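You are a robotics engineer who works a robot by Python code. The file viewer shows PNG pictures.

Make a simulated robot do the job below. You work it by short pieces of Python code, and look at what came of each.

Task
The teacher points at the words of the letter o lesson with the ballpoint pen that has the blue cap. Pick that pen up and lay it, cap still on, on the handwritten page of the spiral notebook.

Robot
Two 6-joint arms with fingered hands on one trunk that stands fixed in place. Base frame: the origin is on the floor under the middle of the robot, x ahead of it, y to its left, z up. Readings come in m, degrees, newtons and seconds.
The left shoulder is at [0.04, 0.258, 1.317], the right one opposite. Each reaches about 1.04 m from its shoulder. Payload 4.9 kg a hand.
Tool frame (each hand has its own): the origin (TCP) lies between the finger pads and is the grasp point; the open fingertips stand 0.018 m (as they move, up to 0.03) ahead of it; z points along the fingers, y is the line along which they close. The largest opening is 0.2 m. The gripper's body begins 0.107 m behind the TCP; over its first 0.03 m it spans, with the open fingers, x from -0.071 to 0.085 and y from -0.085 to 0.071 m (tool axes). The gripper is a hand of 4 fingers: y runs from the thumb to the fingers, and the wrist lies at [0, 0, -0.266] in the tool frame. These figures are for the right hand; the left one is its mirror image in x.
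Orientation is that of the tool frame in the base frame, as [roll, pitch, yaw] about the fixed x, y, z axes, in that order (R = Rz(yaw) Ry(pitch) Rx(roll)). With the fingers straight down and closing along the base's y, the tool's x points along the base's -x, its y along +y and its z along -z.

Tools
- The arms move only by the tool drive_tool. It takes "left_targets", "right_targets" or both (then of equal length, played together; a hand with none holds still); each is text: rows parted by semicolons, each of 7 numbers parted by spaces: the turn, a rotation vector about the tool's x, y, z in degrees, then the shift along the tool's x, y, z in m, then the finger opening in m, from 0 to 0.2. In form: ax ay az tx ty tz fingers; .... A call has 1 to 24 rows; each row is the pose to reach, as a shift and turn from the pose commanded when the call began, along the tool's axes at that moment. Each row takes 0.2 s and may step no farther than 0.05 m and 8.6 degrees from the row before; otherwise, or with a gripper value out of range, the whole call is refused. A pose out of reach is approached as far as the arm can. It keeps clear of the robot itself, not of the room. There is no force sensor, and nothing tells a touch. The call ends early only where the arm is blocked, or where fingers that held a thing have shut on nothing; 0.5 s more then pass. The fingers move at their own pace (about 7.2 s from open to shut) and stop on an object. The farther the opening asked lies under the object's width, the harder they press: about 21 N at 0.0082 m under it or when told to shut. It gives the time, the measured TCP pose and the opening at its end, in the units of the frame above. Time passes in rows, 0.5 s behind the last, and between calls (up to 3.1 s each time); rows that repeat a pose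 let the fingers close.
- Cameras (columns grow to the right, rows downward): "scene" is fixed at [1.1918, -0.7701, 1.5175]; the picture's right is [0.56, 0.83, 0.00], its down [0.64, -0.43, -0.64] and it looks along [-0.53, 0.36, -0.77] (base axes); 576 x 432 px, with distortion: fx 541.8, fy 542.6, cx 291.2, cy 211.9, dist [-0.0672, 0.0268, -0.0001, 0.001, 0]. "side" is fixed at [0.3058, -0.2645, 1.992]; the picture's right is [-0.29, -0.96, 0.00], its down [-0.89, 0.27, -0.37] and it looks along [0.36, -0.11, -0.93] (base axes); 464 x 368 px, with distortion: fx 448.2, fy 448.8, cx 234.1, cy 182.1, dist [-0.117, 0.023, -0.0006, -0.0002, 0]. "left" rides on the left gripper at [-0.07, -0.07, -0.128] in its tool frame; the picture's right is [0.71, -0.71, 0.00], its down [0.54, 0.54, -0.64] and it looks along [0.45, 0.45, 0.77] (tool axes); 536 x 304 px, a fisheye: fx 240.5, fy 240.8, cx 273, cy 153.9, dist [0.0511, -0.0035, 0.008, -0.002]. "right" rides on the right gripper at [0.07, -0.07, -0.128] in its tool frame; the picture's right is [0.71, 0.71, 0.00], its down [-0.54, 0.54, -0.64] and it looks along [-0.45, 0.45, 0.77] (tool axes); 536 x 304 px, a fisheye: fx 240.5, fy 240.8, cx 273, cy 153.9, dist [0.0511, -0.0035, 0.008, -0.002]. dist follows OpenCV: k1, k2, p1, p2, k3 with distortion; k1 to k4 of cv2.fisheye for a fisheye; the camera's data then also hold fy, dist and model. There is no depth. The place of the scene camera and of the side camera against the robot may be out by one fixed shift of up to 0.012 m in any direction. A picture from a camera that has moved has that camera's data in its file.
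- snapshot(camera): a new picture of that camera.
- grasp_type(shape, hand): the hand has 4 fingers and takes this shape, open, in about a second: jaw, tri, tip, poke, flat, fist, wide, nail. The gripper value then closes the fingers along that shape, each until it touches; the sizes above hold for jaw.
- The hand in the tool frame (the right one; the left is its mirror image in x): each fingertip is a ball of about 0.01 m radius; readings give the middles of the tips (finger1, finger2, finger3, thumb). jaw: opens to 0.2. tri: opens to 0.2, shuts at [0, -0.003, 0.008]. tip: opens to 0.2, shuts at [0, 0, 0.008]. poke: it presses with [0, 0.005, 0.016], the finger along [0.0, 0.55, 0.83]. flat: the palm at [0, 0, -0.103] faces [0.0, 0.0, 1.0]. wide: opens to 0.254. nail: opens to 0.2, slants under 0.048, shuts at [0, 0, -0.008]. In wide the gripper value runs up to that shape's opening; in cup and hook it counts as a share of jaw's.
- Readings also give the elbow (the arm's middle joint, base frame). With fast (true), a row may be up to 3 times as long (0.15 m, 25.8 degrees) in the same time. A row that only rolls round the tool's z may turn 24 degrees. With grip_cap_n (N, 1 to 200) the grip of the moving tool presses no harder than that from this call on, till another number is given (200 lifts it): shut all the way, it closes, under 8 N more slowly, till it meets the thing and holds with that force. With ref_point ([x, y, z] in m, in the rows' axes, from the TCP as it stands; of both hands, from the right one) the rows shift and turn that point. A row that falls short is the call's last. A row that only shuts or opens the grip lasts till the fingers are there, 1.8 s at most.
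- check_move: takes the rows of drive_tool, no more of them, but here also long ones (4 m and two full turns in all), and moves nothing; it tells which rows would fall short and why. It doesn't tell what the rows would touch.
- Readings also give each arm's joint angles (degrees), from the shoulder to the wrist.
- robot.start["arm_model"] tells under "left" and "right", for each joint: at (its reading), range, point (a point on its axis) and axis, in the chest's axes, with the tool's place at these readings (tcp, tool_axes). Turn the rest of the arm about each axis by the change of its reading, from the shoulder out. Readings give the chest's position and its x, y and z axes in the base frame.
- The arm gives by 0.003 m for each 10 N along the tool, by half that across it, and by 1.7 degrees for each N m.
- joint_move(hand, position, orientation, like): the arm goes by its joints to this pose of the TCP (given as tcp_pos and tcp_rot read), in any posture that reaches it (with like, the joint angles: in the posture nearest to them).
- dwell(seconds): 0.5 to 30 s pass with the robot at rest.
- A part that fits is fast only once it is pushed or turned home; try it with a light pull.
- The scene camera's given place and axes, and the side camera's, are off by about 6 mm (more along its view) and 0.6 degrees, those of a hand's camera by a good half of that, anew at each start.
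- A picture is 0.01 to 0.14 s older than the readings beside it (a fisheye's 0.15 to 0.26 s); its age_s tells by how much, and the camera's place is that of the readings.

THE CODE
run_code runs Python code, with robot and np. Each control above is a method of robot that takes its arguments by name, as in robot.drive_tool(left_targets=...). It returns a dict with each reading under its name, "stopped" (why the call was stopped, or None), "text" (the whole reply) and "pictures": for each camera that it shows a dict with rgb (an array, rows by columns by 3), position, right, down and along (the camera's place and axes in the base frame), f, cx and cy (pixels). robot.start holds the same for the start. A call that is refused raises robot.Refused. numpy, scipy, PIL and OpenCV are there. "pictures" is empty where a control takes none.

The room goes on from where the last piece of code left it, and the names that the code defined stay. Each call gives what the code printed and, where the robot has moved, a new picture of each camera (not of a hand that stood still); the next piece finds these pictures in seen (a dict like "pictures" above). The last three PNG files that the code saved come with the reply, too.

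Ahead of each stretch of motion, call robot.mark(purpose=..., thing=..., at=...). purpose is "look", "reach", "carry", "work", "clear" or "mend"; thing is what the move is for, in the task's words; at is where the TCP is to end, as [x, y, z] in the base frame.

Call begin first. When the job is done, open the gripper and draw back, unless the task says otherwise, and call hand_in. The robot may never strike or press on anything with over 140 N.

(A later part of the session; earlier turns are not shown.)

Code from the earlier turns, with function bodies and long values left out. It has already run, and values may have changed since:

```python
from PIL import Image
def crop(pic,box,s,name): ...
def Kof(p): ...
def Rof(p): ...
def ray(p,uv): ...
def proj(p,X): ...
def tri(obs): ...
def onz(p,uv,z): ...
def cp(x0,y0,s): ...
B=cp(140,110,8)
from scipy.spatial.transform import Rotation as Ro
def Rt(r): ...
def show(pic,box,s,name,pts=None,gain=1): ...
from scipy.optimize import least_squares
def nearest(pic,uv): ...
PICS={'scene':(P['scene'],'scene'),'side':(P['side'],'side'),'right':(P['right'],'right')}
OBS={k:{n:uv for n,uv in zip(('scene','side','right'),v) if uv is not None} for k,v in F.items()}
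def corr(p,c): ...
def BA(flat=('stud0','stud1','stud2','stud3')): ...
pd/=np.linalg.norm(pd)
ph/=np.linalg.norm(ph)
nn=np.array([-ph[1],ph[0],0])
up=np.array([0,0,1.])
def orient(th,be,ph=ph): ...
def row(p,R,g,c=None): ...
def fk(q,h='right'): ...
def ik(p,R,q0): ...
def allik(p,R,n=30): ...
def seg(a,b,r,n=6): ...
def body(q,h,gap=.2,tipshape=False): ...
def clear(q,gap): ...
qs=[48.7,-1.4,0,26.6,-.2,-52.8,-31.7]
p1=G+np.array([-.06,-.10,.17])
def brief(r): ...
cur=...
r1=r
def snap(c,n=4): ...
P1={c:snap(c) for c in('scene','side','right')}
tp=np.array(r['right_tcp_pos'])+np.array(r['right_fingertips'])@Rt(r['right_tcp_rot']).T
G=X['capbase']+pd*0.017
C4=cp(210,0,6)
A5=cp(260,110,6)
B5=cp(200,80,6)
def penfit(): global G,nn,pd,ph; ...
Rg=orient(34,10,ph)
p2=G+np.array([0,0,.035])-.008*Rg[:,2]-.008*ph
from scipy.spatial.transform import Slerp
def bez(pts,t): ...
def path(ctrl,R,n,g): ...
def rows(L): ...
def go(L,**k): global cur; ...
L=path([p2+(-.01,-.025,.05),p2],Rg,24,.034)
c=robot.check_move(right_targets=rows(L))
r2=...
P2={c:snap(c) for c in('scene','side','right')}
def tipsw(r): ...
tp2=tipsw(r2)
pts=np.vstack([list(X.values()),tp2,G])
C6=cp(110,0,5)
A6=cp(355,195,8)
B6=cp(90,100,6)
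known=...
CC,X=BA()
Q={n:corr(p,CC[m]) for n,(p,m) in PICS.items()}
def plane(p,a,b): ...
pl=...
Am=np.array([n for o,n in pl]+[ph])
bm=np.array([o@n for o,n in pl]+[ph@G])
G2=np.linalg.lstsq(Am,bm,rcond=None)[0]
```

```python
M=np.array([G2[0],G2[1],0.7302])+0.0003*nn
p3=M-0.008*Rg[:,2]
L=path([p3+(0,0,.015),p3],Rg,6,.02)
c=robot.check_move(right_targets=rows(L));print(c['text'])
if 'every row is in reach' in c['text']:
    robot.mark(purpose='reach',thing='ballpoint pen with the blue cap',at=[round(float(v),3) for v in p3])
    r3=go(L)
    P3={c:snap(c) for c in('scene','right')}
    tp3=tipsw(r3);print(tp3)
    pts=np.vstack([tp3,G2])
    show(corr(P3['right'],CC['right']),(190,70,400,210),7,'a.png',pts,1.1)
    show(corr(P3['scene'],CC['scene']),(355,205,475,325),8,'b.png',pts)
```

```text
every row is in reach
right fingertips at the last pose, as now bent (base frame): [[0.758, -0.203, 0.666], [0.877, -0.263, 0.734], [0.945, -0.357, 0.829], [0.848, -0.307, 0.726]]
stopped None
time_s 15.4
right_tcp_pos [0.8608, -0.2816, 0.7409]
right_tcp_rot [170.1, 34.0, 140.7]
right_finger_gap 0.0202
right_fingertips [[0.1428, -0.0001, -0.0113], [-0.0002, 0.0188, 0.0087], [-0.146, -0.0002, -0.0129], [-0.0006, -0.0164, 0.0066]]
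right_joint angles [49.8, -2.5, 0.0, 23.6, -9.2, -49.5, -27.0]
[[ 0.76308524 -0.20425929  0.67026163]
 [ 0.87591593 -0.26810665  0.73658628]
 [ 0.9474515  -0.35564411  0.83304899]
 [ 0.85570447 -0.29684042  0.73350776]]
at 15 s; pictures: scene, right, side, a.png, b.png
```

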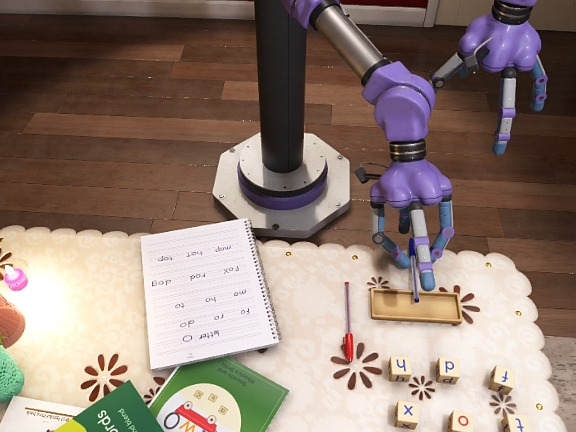

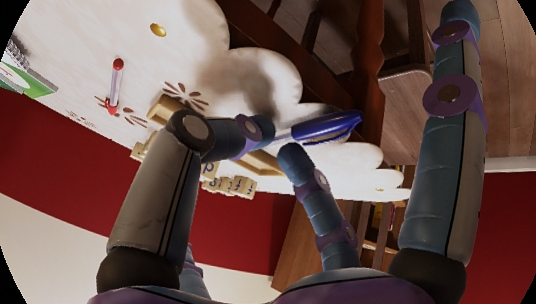

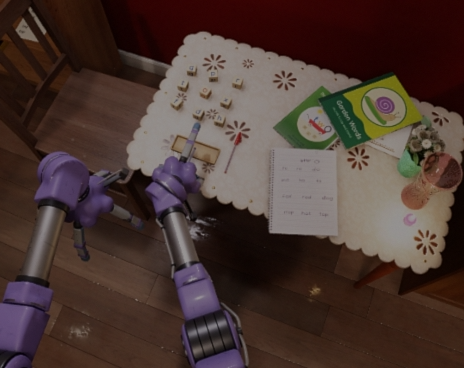

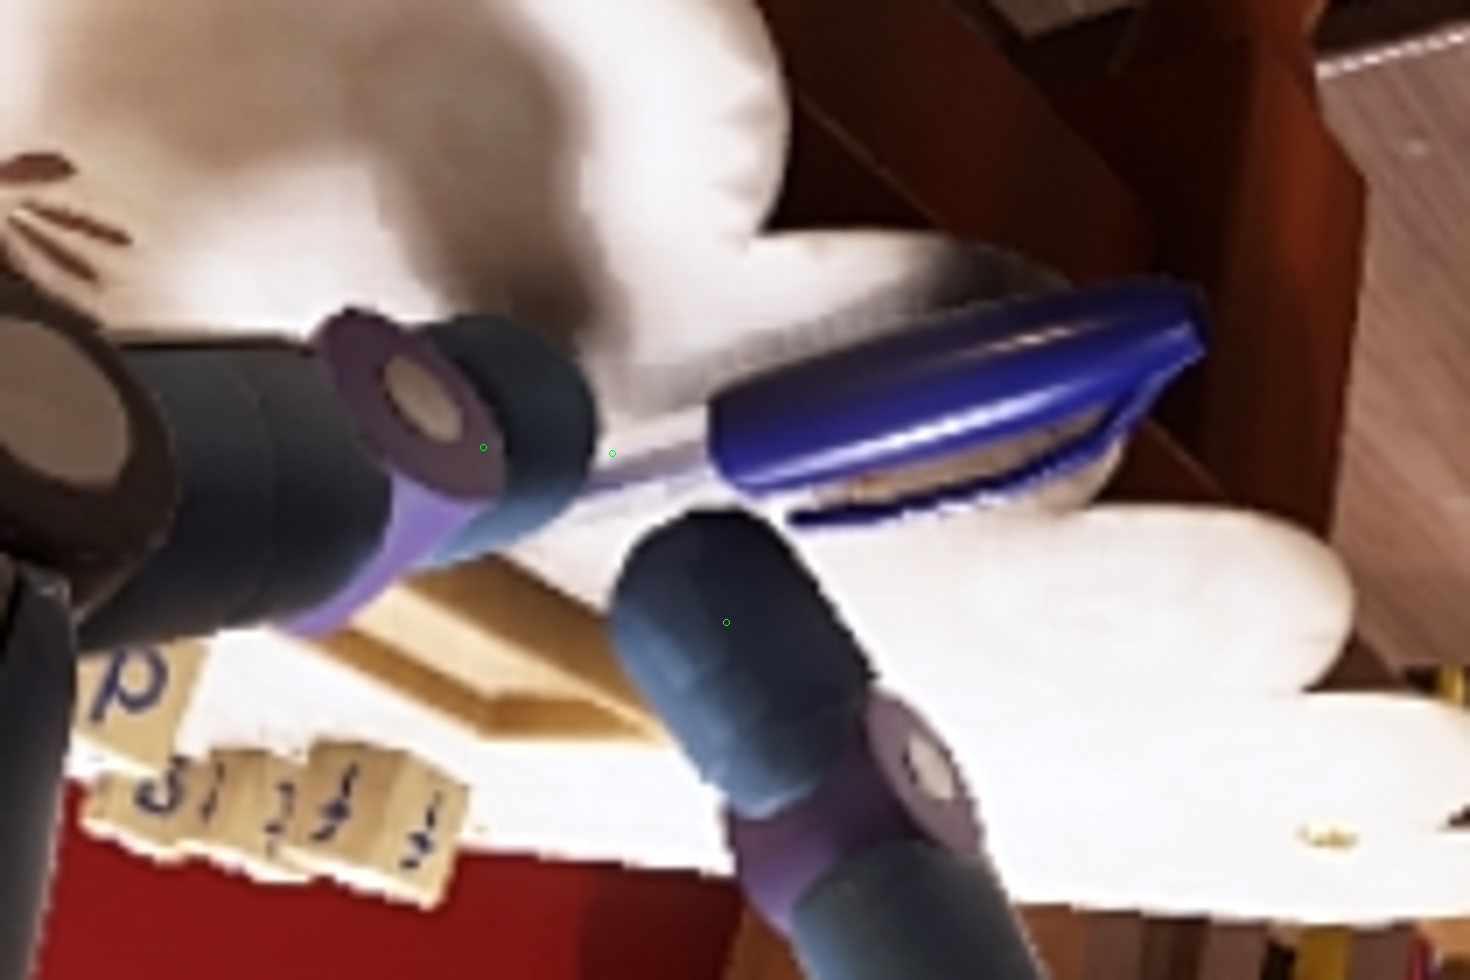

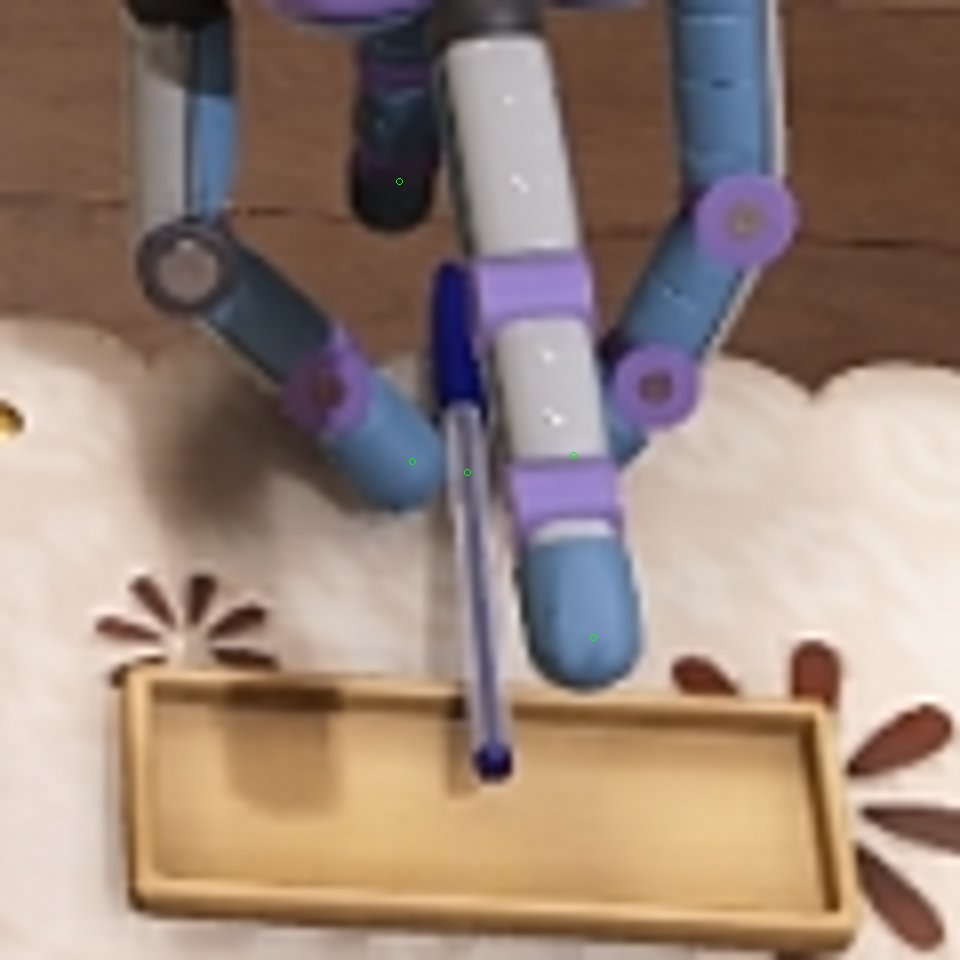

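```python
print(p3,p2,r2['right_tcp_pos'],p1,r1['right_tcp_pos'])
show(corr(P3['right'],CC['right']),(100,10,400,210),5,'a.png',np.vstack([list(X.values()),tp3]),1.1)
show(corr(P3['scene'],CC['scene']),(380,235,440,285),16,'b.png',None)
print(r3['text'])
print(fk(r3['right_joint angles'])[0],fk(r2['right_joint angles'])[0],fk(r1['right_joint angles'])[0])
for p,rr in((P1,r1),(P2,r2),(P3,r3)):
    R=Rt(rr['right_tcp_rot']);print(p['right']['position']-R@np.array([.07,-.07,-.128]))
```

```text
[ 0.85823661 -0.28294795  0.73673154] [ 0.85096438 -0.27851666  0.7702272 ] [0.8515, -0.2779, 0.7702] [ 0.79787652 -0.38239252  0.90023531] [0.7972, -0.3819, 0.901]
time_s: 15.4
left_tcp_pos: [0.7363, -0.0405, 0.892]
left_tcp_rot: [-180.0, 0.1, 149.9]
left_finger_gap: 0.1998
left_shape: jaw
left_fingertips: [[-0.1097, -0.0003, 0.0078], [0.0003, 0.1101, 0.0082], [0.1099, 0.0002, 0.0087], [-0.0004, -0.1094, 0.0084]]
left_joint angles: [69.8, -22.9, 0.0, 13.0, 23.7, -101.6, 113.9]
left_elbow: [0.3744, 0.1125, 1.228]
right_tcp_pos: [0.8608, -0.2816, 0.7409]
right_tcp_rot: [170.1, 34.0, 140.7]
right_finger_gap: 0.0202
right_shape: tip
right_fingertips: [[0.1428, -0.0001, -0.0113], [-0.0002, 0.0188, 0.0087], [-0.146, -0.0002, -0.0129], [-0.0006, -0.0164, 0.0066]]
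right_joint angles: [49.8, -2.5, 0.0, 23.6, -9.2, -49.5, -27.0]
right_elbow: [0.3462, -0.2398, 1.1014]
right joints allow a turn about the tool's z of: [200.0, -140.0]
chest position: [-0.0004, -0.0009, 1.3161]
chest axes: [[1.0, 0.0001, 0.0003], [-0.0001, 1.0, -0.0001], [-0.0003, 0.0001, 1.0]]
[ 0.85975072 -0.28347788  0.73845957] [ 0.85143531 -0.27938163  0.76966781] [ 0.79745693 -0.38256134  0.89926614]
[ 0.79739092 -0.38130123  0.89947654]
[ 0.85172695 -0.27687104  0.77087182]
[ 0.85957948 -0.28126235  0.74038434]
at 15 s; pictures: a.png, b.png
```

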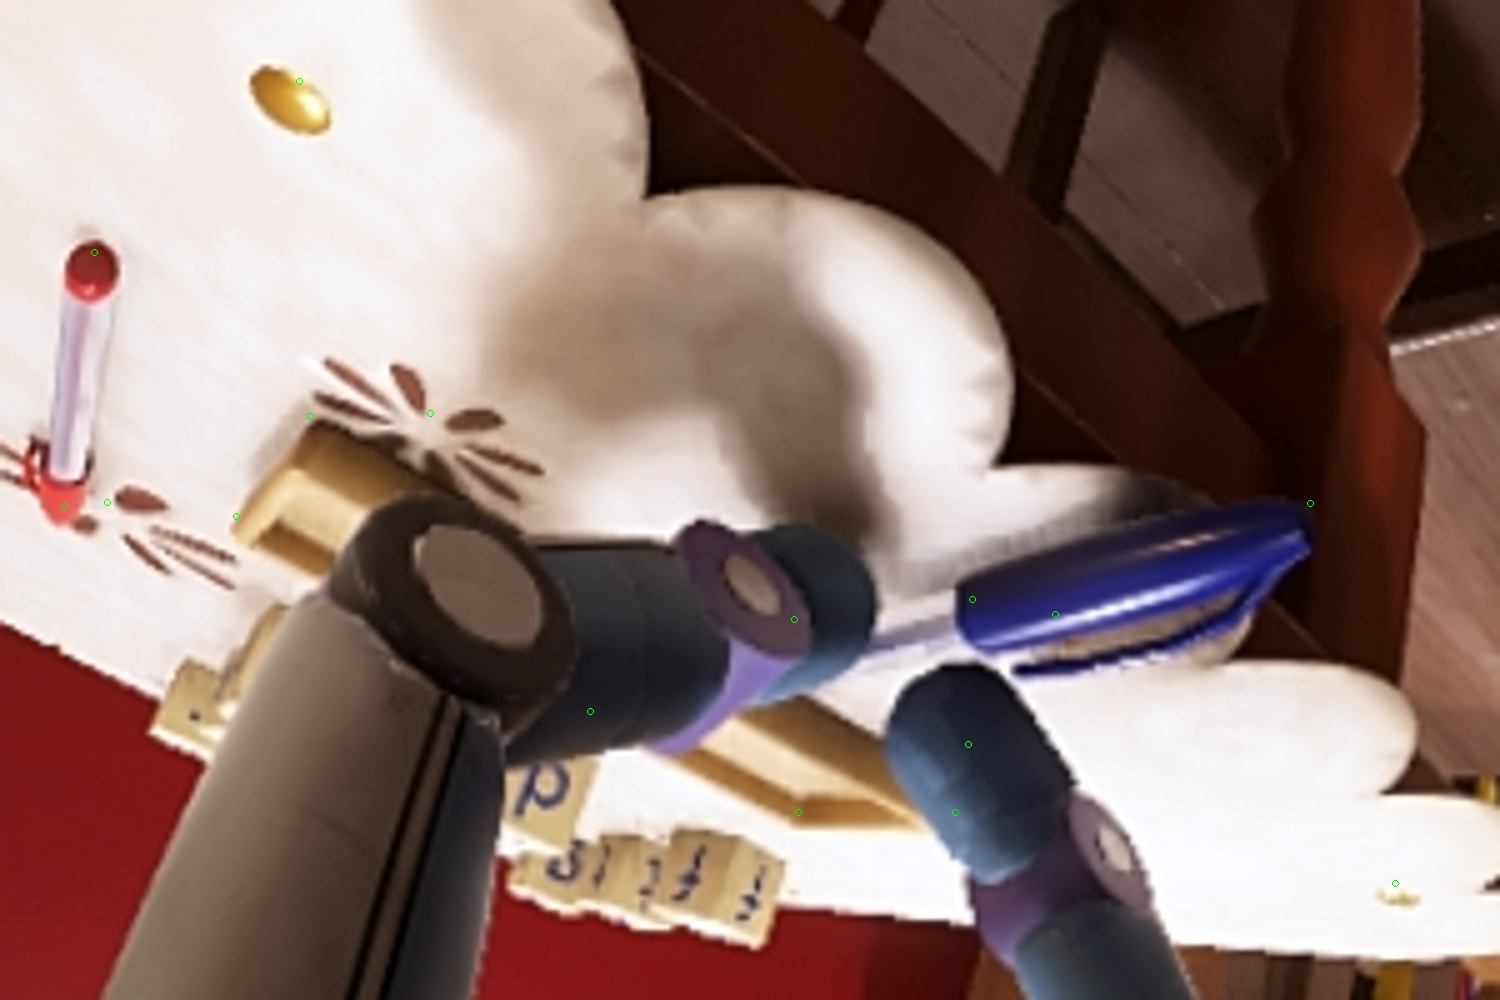

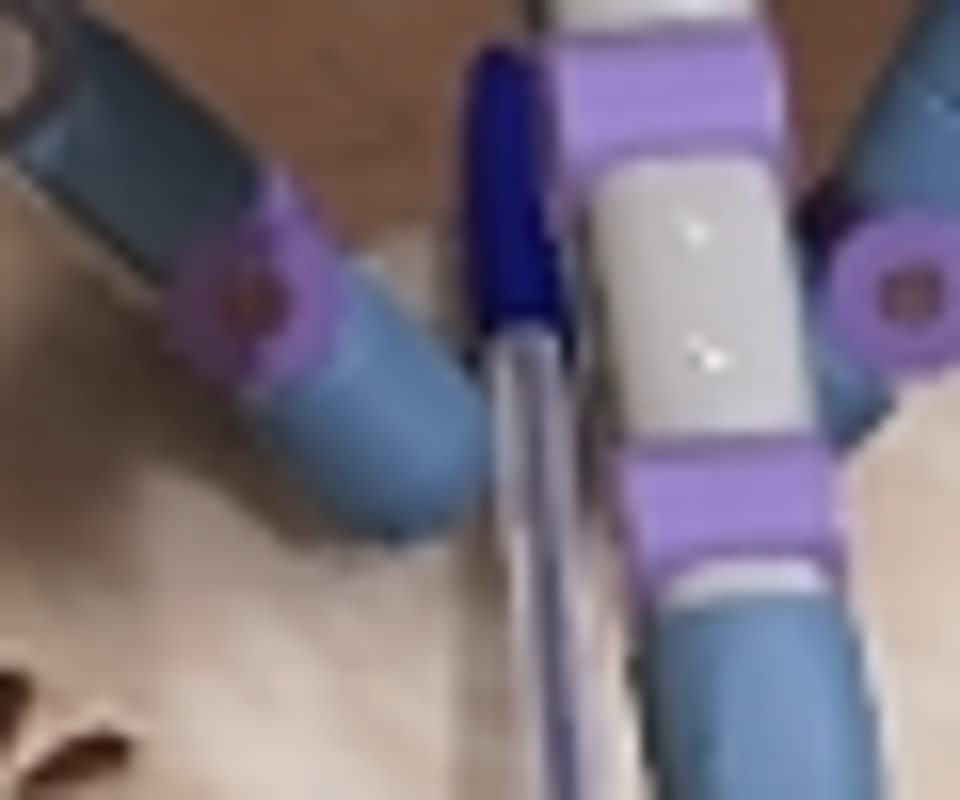

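```python
C7=cp(100,10,5)
ob3={'stud1':(290,100),'redtail':(92,270),'redtip':(62,520),'flower2':(428,433),'capbase':(966,620),'captip':(1305,528),'stud3':(1397,896),'trayC':(795,826),'trayD':(234,535),'trayA':(310,428)}
camR=np.array([[.7071,.7071,0],[-.5417,.5417,-.6428],[-.4545,.4545,.766]]).T
def handcam(p,R):
    q=dict(P3['right']);q['position']=p+R@np.array([.07,-.07,-.128]);q['right'],q['down'],q['along']=(R@camR).T;return corr(q,CC['right'])
def pnp(ob,p0,R0):
    def f(x):
        R=Ro.from_rotvec(x[3:]).as_matrix()@R0;c=handcam(p0+x[:3],R)
        return np.r_[np.concatenate([(proj(c,X[k])[0]-uv)/(1.2 if k.startswith(('tray','captip','redtip')) else .5) for k,uv in ob.items()]),x[:3]/.004,x[3:]/.005]
    s=least_squares(f,np.zeros(6),x_scale=.01);print('d',s.x[:3].round(4),np.degrees(s.x[3:]).round(2),s.cost);return p0+s.x[:3],Ro.from_rotvec(s.x[3:]).as_matrix()@R0
pnp({k:OBS[k]['r2'] for k in ob3},p2,Rg)
pa,Ra=pnp({k:C7(*v) for k,v in ob3.items()},p3,Rg)
hc=handcam(pa,Ra);sc=corr(P3['scene'],CC['scene'])
print('thumb',tri([(hc,cp(190,70,7)(488,425)),(sc,cp(380,235,16)(398,445))]))
print('nominal',pa+Ra@np.array([0,-.019,.008]),pa+Ra@np.array([0,.019,.008]))
print('pen in tool',Ra.T@(G2-pa))
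for y in(-.016,-.018,-.02,.018,.02): u=proj(hc,pa+Ra@np.array([0,y,.008]))[0];print(y,(u-[190,70]+.5)*7)
```

```text
d [0.0003 0.0014 0.001 ] [0.03 0.17 0.04] 2.4186075712545656
d [0.0009 0.0018 0.0011] [-0.11  0.18 -0.05] 3.8315253962781615
thumb (array([ 0.8526, -0.2971,  0.7296]), [0.0001, 0.0001])
nominal [ 0.85286335 -0.29849887  0.72862426] [ 0.87384517 -0.26727075  0.73396912]
pen in tool [ 0.00175685 -0.0027743   0.01107349]
-0.016 [500.01657233 431.23841565]
-0.018 [484.96897826 419.29006176]
-0.02 [469.77961698 407.23602758]
0.018 [733.40552493 617.42886507]
0.02 [745.8066249  627.36801518]
at 15 s; pictures: none, as the robot has not moved
```

```python
p4=p3-0.002*nn+np.array([0,0,-.0015])
robot.mark(purpose='reach',thing='ballpoint pen with the blue cap',at=[round(float(v),3) for v in p4])
r4=go([(p4,Rg,.016),(p4,Rg,0.)],grip_cap_n=6)
P4={c:snap(c) for c in('scene','right')}
show(P4['right'],(190,70,400,210),7,'a.png',None,1.1)
show(P4['scene'],(355,205,475,325),8,'b.png')
```

```text
stopped None
time_s 16.7
right_tcp_pos [0.8575, -0.2858, 0.7383]
right_tcp_rot [170.1, 34.2, 140.9]
right_finger_gap 0.0167
right_fingertips [[0.1324, -0.0003, -0.0019], [0.0005, 0.0117, 0.005], [-0.1304, 0.001, -0.0014], [-0.0004, -0.0114, 0.0046]]
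right_joint angles [49.3, -2.3, 0.0, 24.2, -9.0, -49.6, -27.3]
at 17 s; pictures: scene, right, side, a.png, b.png
```

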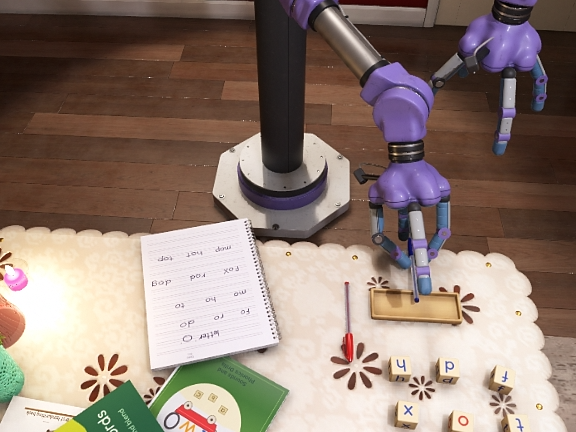

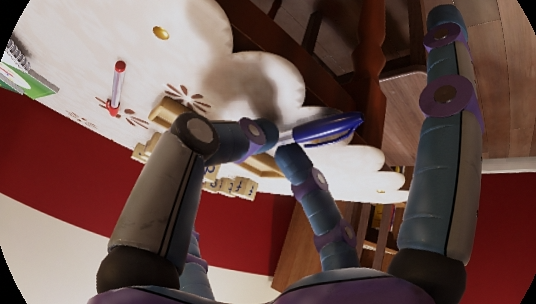

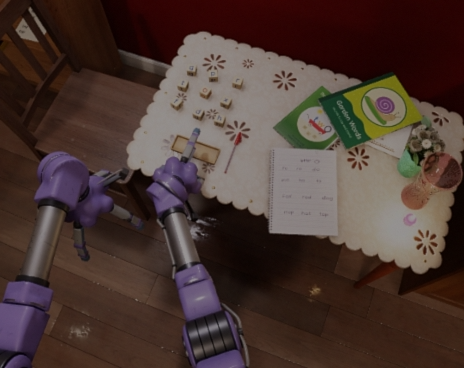

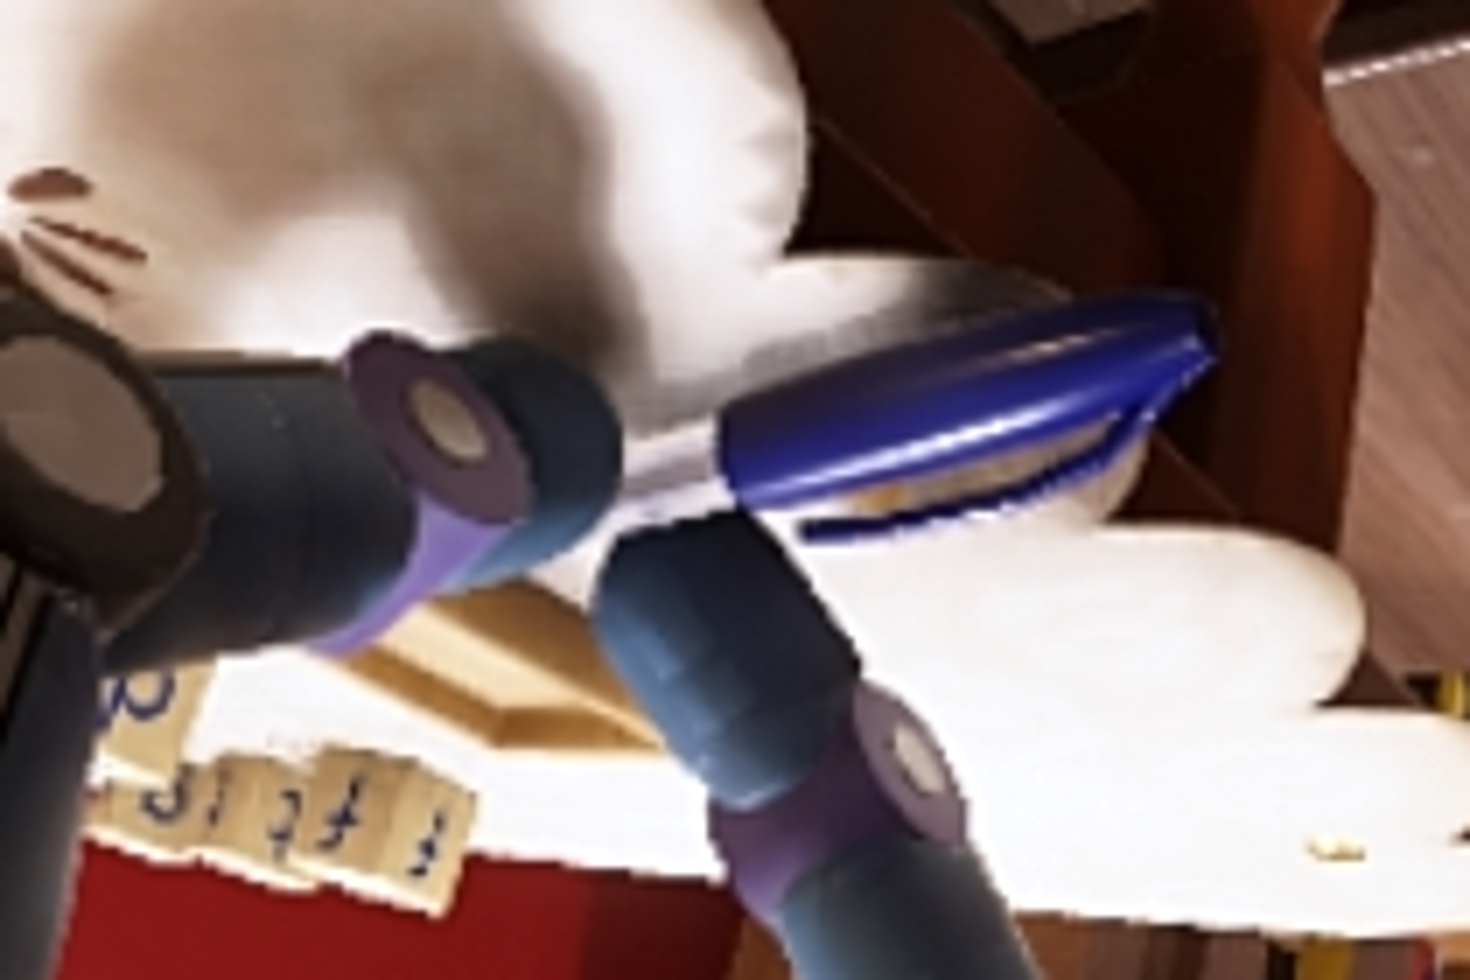

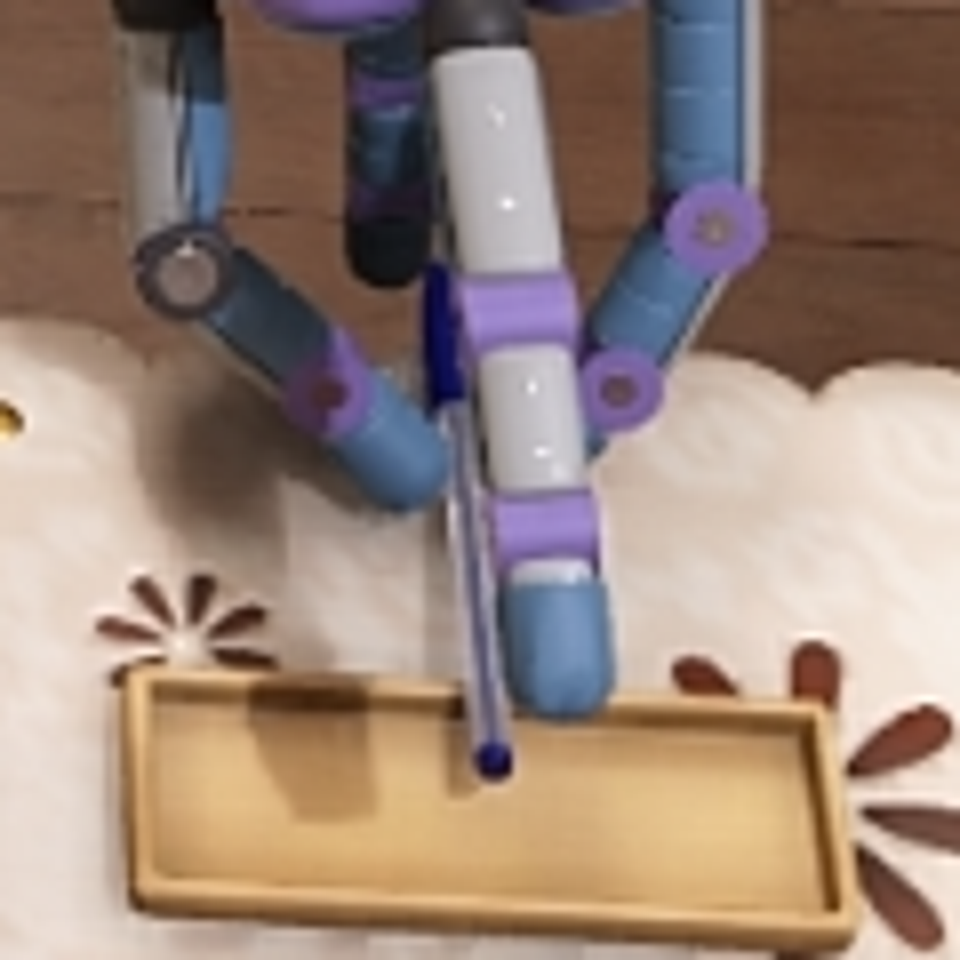

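```python
p5=p4+np.array([-.004,-.006,.04])
robot.mark(purpose='carry',thing='ballpoint pen with the blue cap',at=[round(float(v),3) for v in p5])
r5=go([(p4+np.array(d),Rg,0.) for d in [(0,0,.004),(0,0,.011),(-.0005,-.001,.019),(-.002,-.003,.029),(-.004,-.006,.04)]])
P5={c:snap(c) for c in('scene','right','side')}
show(P5['right'],(190,70,400,210),7,'a.png',None,1.1)
show(P5['scene'],(345,185,475,325),8,'b.png')
show(P5['side'],(130,100,250,220),8,'c.png',None,1.6)
```

```text
stopped stopped in row 5 (right hand): the held thing left the tool; the commanded pose is now the measured one
time_s 17.9
right_tcp_pos [0.8553, -0.2894, 0.7675]
right_tcp_rot [170.1, 33.7, 140.8]
right_finger_gap 0.0003
right_fingertips [[0.1462, 0.0003, -0.0133], [-0.0004, 0.0111, 0.009], [-0.1447, 0.0, -0.0133], [-0.0007, -0.008, 0.0093]]
right_joint angles [44.2, -2.0, 0.0, 37.8, -2.8, -59.1, -29.2]
at 18 s; pictures: scene, right, side, a.png, b.png, c.png
```

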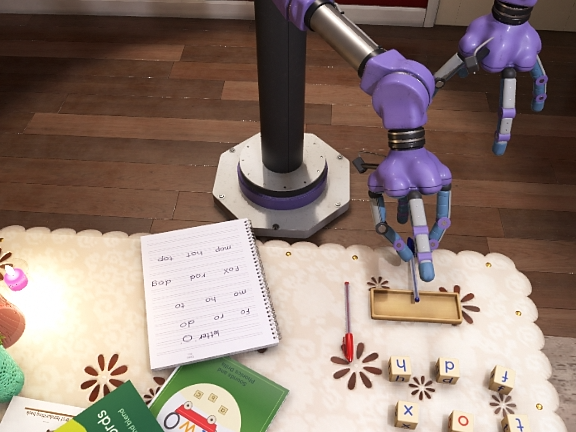

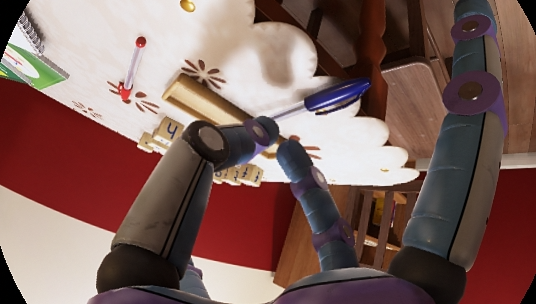

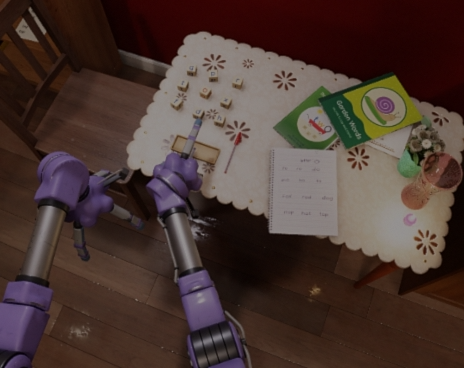

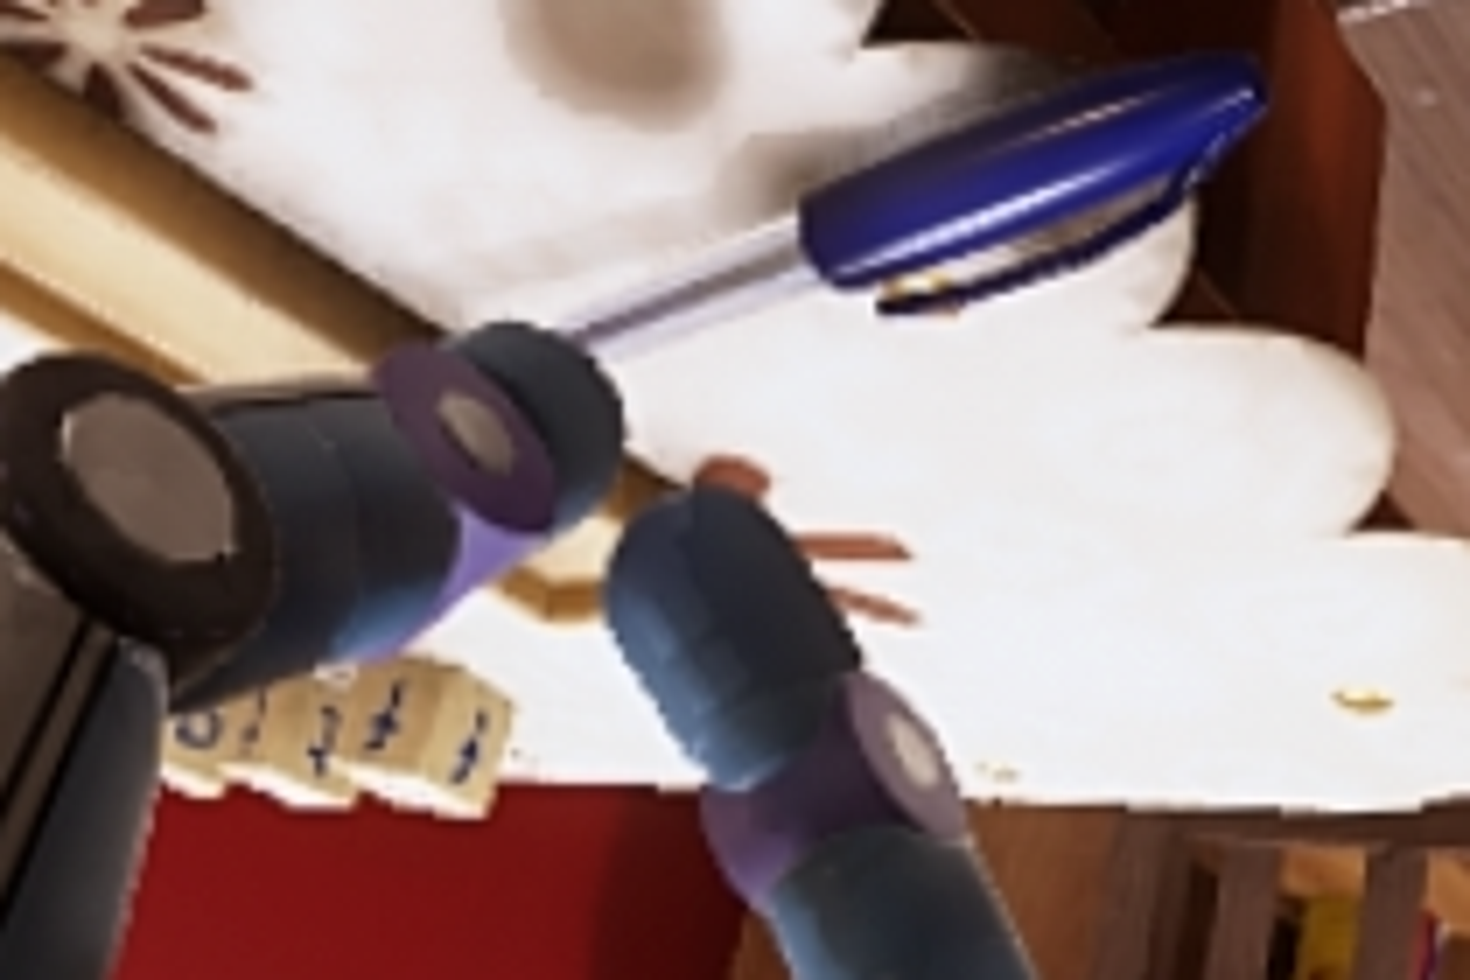

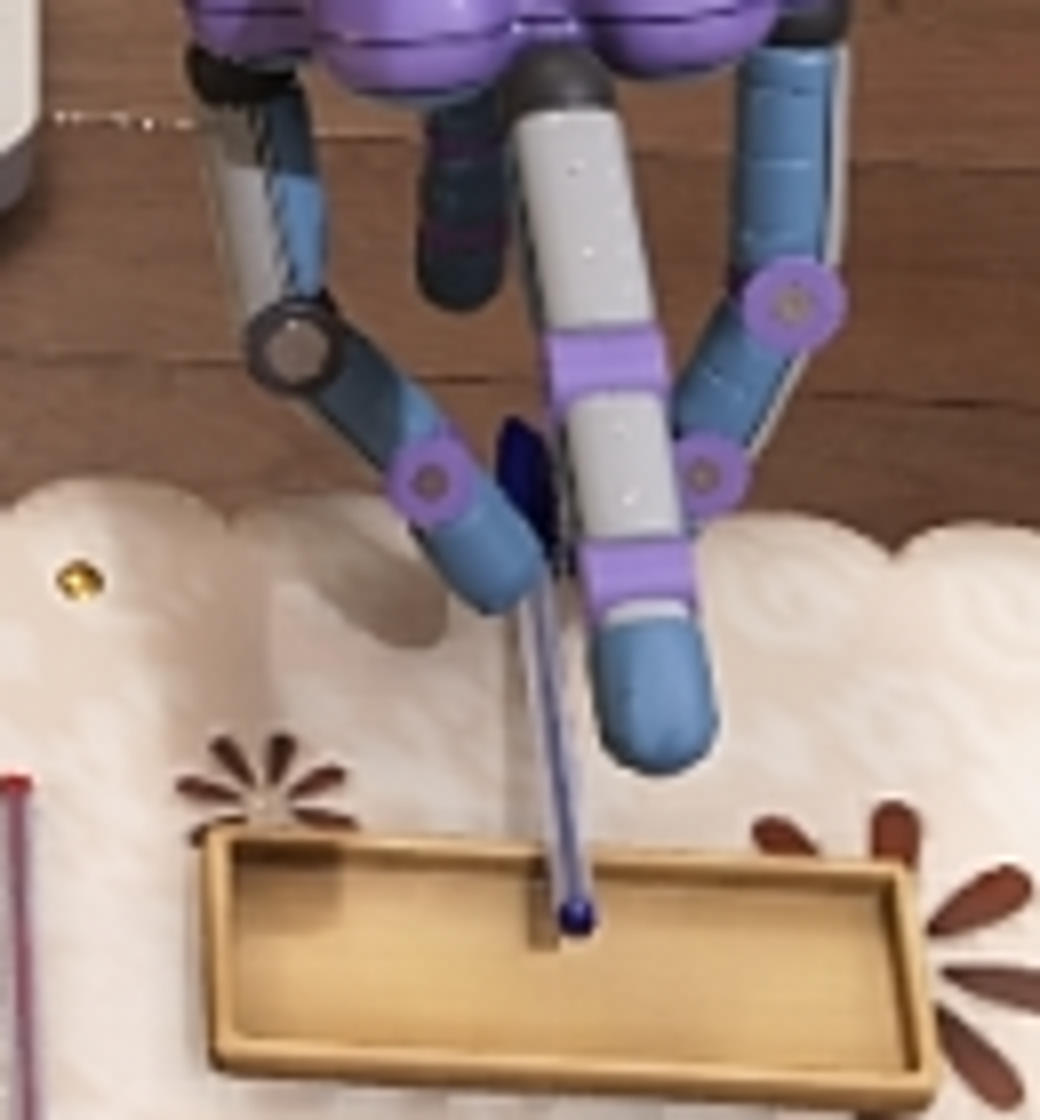

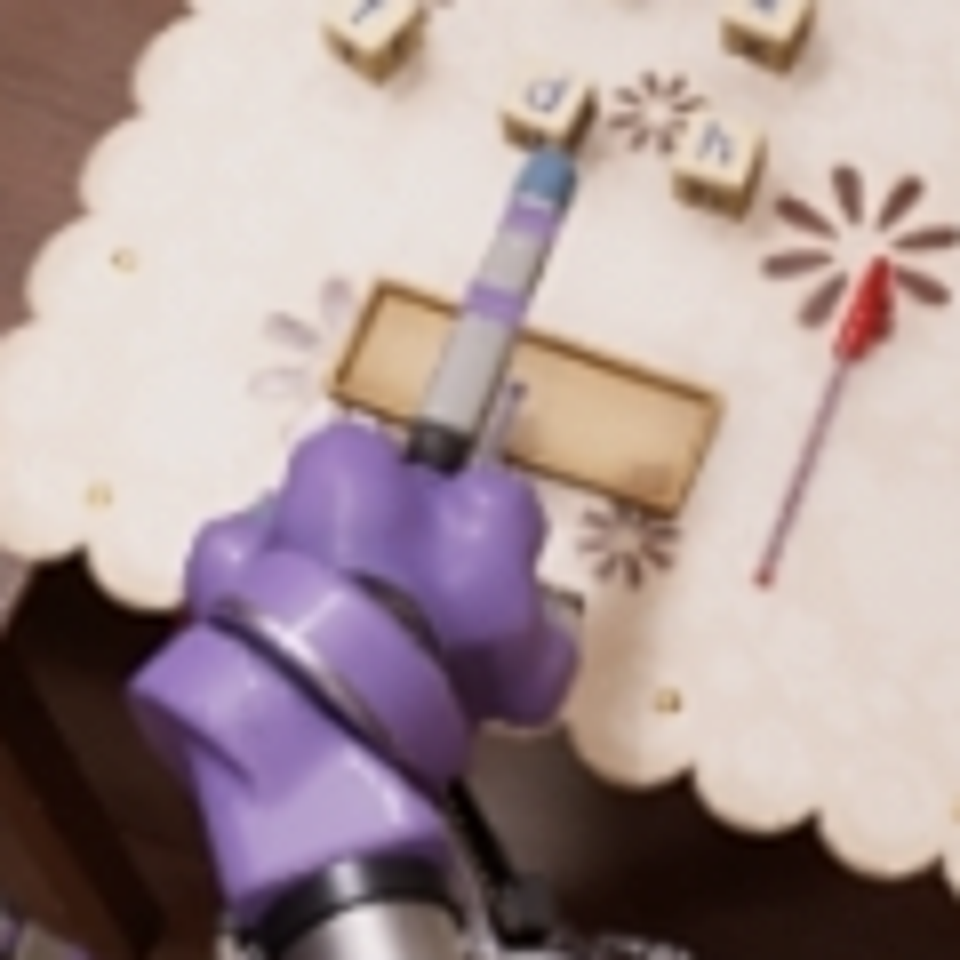

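```python
s=robot.snapshot(camera='right');print(s['text'])
P6={c:snap(c) for c in('scene','right')}
ims=[]
for p in (P2,P3,P4,P6):
    show(p['right'],(220,95,340,195),6,'t.png',None,1.8);ims.append(Image.open('t.png').copy())
W=Image.new('RGB',(1440,1200))
for i,im in enumerate(ims): W.paste(im,((i%2)*720,(i//2)*600))
W.save('a.png')
show(P6['scene'],(365,205,455,305),10,'b.png',None,1.2)
print(r4['text'])
```

```text
taken
time_s: 16.7
left_tcp_pos: [0.7365, -0.0405, 0.892]
left_tcp_rot: [-180.0, 0.1, 149.9]
left_finger_gap: 0.1998
left_shape: jaw
left_fingertips: [[-0.1097, -0.0003, 0.0078], [0.0003, 0.1101, 0.0082], [0.1099, 0.0002, 0.0087], [-0.0004, -0.1094, 0.0084]]
left_joint angles: [69.8, -22.9, 0.0, 13.0, 23.7, -101.6, 113.9]
left_elbow: [0.3744, 0.1125, 1.228]
right_tcp_pos: [0.8575, -0.2858, 0.7383]
right_tcp_rot: [170.1, 34.2, 140.9]
right_finger_gap: 0.0167
right_shape: tip
right_fingertips: [[0.1324, -0.0003, -0.0019], [0.0005, 0.0117, 0.005], [-0.1304, 0.001, -0.0014], [-0.0004, -0.0114, 0.0046]]
right_joint angles: [49.3, -2.3, 0.0, 24.2, -9.0, -49.6, -27.3]
right_elbow: [0.3444, -0.2416, 1.0987]
right joints allow a turn about the tool's z of: [200.0, -140.0]
chest position: [-0.0004, -0.0011, 1.3161]
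chest axes: [[1.0, 0.0, 0.0002], [0.0, 1.0, 0.0], [-0.0002, 0.0, 1.0]]
at 18 s; pictures: t.png, a.png, b.png
```

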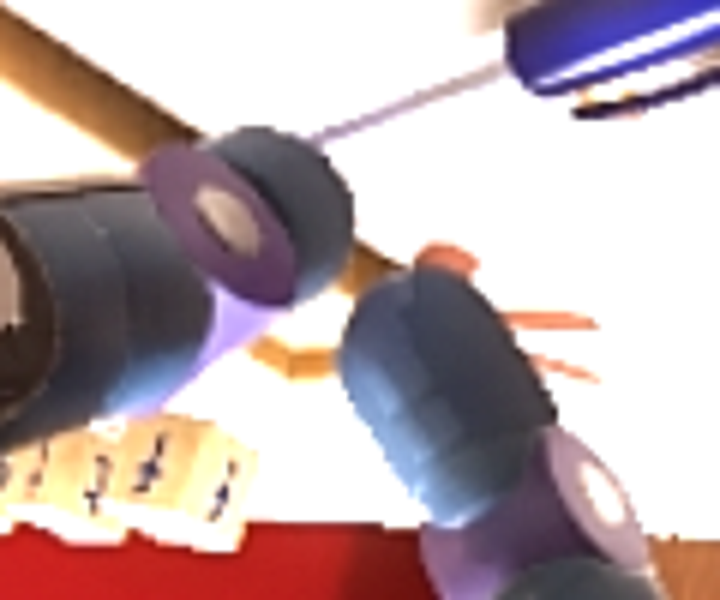

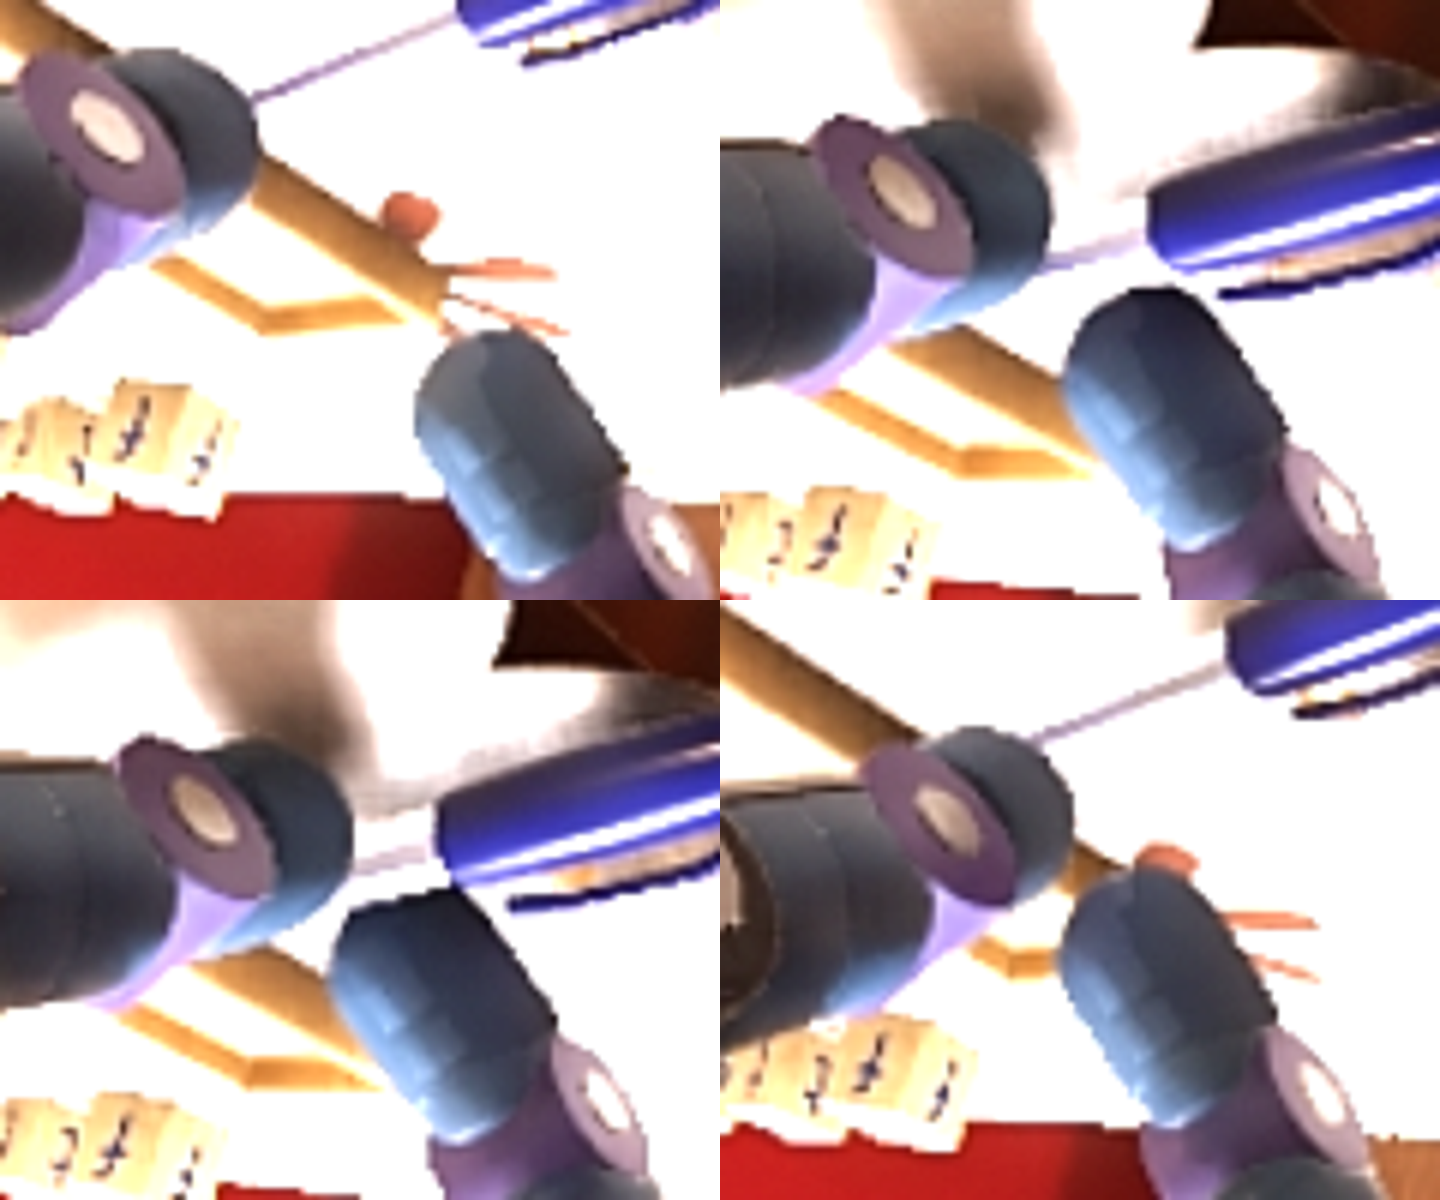

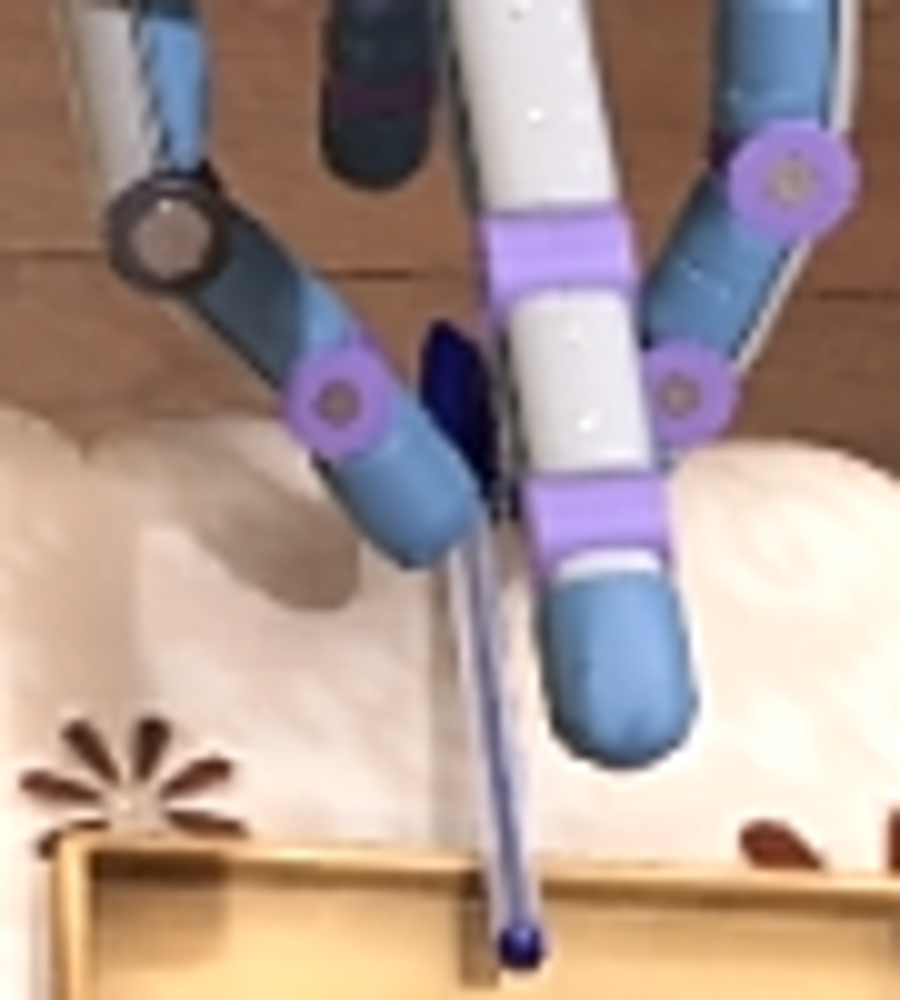

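```python
cur=[np.array(r5['right_tcp_pos']),Rg]
C8=cp(190,70,7)
pb,Rb=pnp({'flower2':C8(93,36),'capbase':C8(818,243),'captip':C8(1262,78),'stud3':C8(1364,699),'stud1':(187.5,5.2),'redtail':(140.5,42.3)},cur[0],Rg)
A8=cp(345,185,8)
pl=[plane(corr(P5['scene'],CC['scene']),A8(538,610),A8(576,915)),plane(handcam(pb,Rb),C8(800,245),C8(585,335))]
def penat(G0):
    Am=np.array([n for o,n in pl]+[ph]);bm=np.array([o@n for o,n in pl]+[ph@G0]);return np.linalg.solve(Am,bm)
print(G2,penat(G2),penat(G2+.008*ph),penat(G2+.06*ph))
def orient2(th,be,lev):
    R=orient(th,be,ph);z=R[:,2];y=np.cross(up,z);y/=np.linalg.norm(y)
    y=lev*y+(1-lev)*R[:,1];y/=np.linalg.norm(y);return np.array([np.cross(y,z),y,z]).T
for ds in(.006,.010,.014):
  for th,be in[(34,12),(36,11),(37,10),(39,9)]:
    R=orient2(th,be,.9);g=penat(G2+ds*ph);g[2]=.7305;p=g-.008*R[:,2];q,e=ik(p,R,qs)
    print(ds,th,be,q.round(0),round(e,1),clear(q,.03),R[:,1].round(3),np.degrees(np.arcsin(R[:,1]@ph)).round(1))
```

```text
d [ 0.0011  0.0044 -0.0045] [ 0.25  0.63 -0.33] 12.068757400006984
[ 0.86233289 -0.28490969  0.72741258] [ 0.86128032 -0.28622044  0.72778713] [ 0.86758688 -0.29114379  0.72878477] [ 0.90857954 -0.32314555  0.7352694 ]
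0.006 34 12 [ 48.  -1.   0.  26.  -5. -48. -47.] 0.0 (np.float64(0.047), 'wrist', 'th') [0.331 0.944 0.017] -19.4
0.006 36 11 [ 47.  -2.   0.  27. -10. -48. -42.] 0.0 (np.float64(0.036), 'wrist', 'th') [0.368 0.93  0.015] -17.1
0.006 37 10 [ 48.  -3.   0.  26. -13. -47. -38.] 0.0 (np.float64(0.029), 'wrist', 'th') [0.398 0.917 0.014] -15.3
0.006 39 9 [ 47.  -3.   0.  26. -18. -47. -33.] 0.0 (np.float64(0.019), 'wrist', 'th') [0.43  0.903 0.012] -13.3
0.01 34 12 [ 50.  -1.   0.  23.  -6. -47. -47.] 0.0 (np.float64(0.05), 'wrist', 'th') [0.331 0.944 0.017] -19.4
0.01 36 11 [ 49.  -2.   0.  24. -10. -46. -42.] 0.0 (np.float64(0.039), 'wrist', 'th') [0.368 0.93  0.015] -17.1
0.01 37 10 [ 49.  -2.   0.  23. -14. -46. -38.] 0.0 (np.float64(0.032), 'wrist', 'th') [0.398 0.917 0.014] -15.3
0.01 39 9 [ 49.  -3.   0.  23. -19. -45. -33.] 0.0 (np.float64(0.022), 'wrist', 'th') [0.43  0.903 0.012] -13.3
0.014 34 12 [ 52.  -1.   0.  19.  -7. -44. -47.] 0.0 (np.float64(0.053), 'wrist', 'th') [0.331 0.944 0.017] -19.4
0.014 36 11 [ 51.  -2.   0.  20. -12. -44. -42.] 0.0 (np.float64(0.042), 'wrist', 'th') [0.368 0.93  0.015] -17.1
0.014 37 10 [ 52.  -2.   0.  19. -15. -44. -37.] 0.0 (np.float64(0.035), 'wrist', 'th') [0.398 0.917 0.014] -15.3
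0.014 39 9 [ 51.  -3.   0.  19. -20. -43. -32.] 0.0 (np.float64(0.025), 'wrist', 'th') [0.43  0.903 0.012] -13.3
at 18 s; pictures: none, as the robot has not moved
```

```python
G3=penat(G2+.012*ph);G3[2]-=.0003
Rh=orient2(37,10,.75);print(G3,Rh[:,1])
bias=np.array([.0006,.0014,.001])
pf=np.array([G3[0],G3[1],.7318])-.008*Rh[:,2]-bias
p6=pf+np.array([0,0,.006])
L=path([cur[0]+(.004,0,0),p6+(0,0,.02),p6],Rh,7,.022)
c=robot.check_move(right_targets=rows(L+[(pf-(0,0,.002),Rh,.022)]));print(c['text'])
if 'every row is in reach' in c['text']:
    robot.mark(purpose='mend',thing='ballpoint pen with the blue cap',at=[round(float(v),3) for v in pf])
    r6=go(L)
    P7={c:snap(c) for c in('scene','right')}
    hc=handcam(p6+bias,Rh);hc['rgb']=P7['right']['rgb']
    nt=p6+bias+np.array([[0,-.021,.008],[0,.021,.008]])@Rh.T
    show(hc,(100,10,400,210),5,'a.png',np.vstack([list(X.values()),nt,G3]),1.1)
    show(corr(P7['scene'],CC['scene']),(355,205,475,325),8,'b.png',np.vstack([nt,G3]))
    print(p6)
```

```text
[ 0.87074016 -0.29360547  0.72898359] [0.42203596 0.90590948 0.03483762]
every row is in reach
right fingertips at the last pose, as now bent (base frame): [[0.754, -0.239, 0.656], [0.875, -0.285, 0.729], [0.96, -0.341, 0.834], [0.867, -0.302, 0.728]]
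stopped None
time_s 19.7
right_tcp_pos [0.865, -0.2922, 0.7442]
right_tcp_rot [177.4, 37.8, 153.5]
right_finger_gap 0.0229
right_fingertips [[0.1462, 0.0003, -0.0133], [0.0002, 0.0212, 0.0079], [-0.1461, 0.0002, -0.0136], [0.0001, -0.0208, 0.0082]]
right_joint angles [48.3, -2.1, 0.0, 26.0, -11.4, -47.8, -37.4]
[ 0.86557341 -0.29311992  0.74309202]
at 20 s; pictures: scene, right, side, a.png, b.png
```

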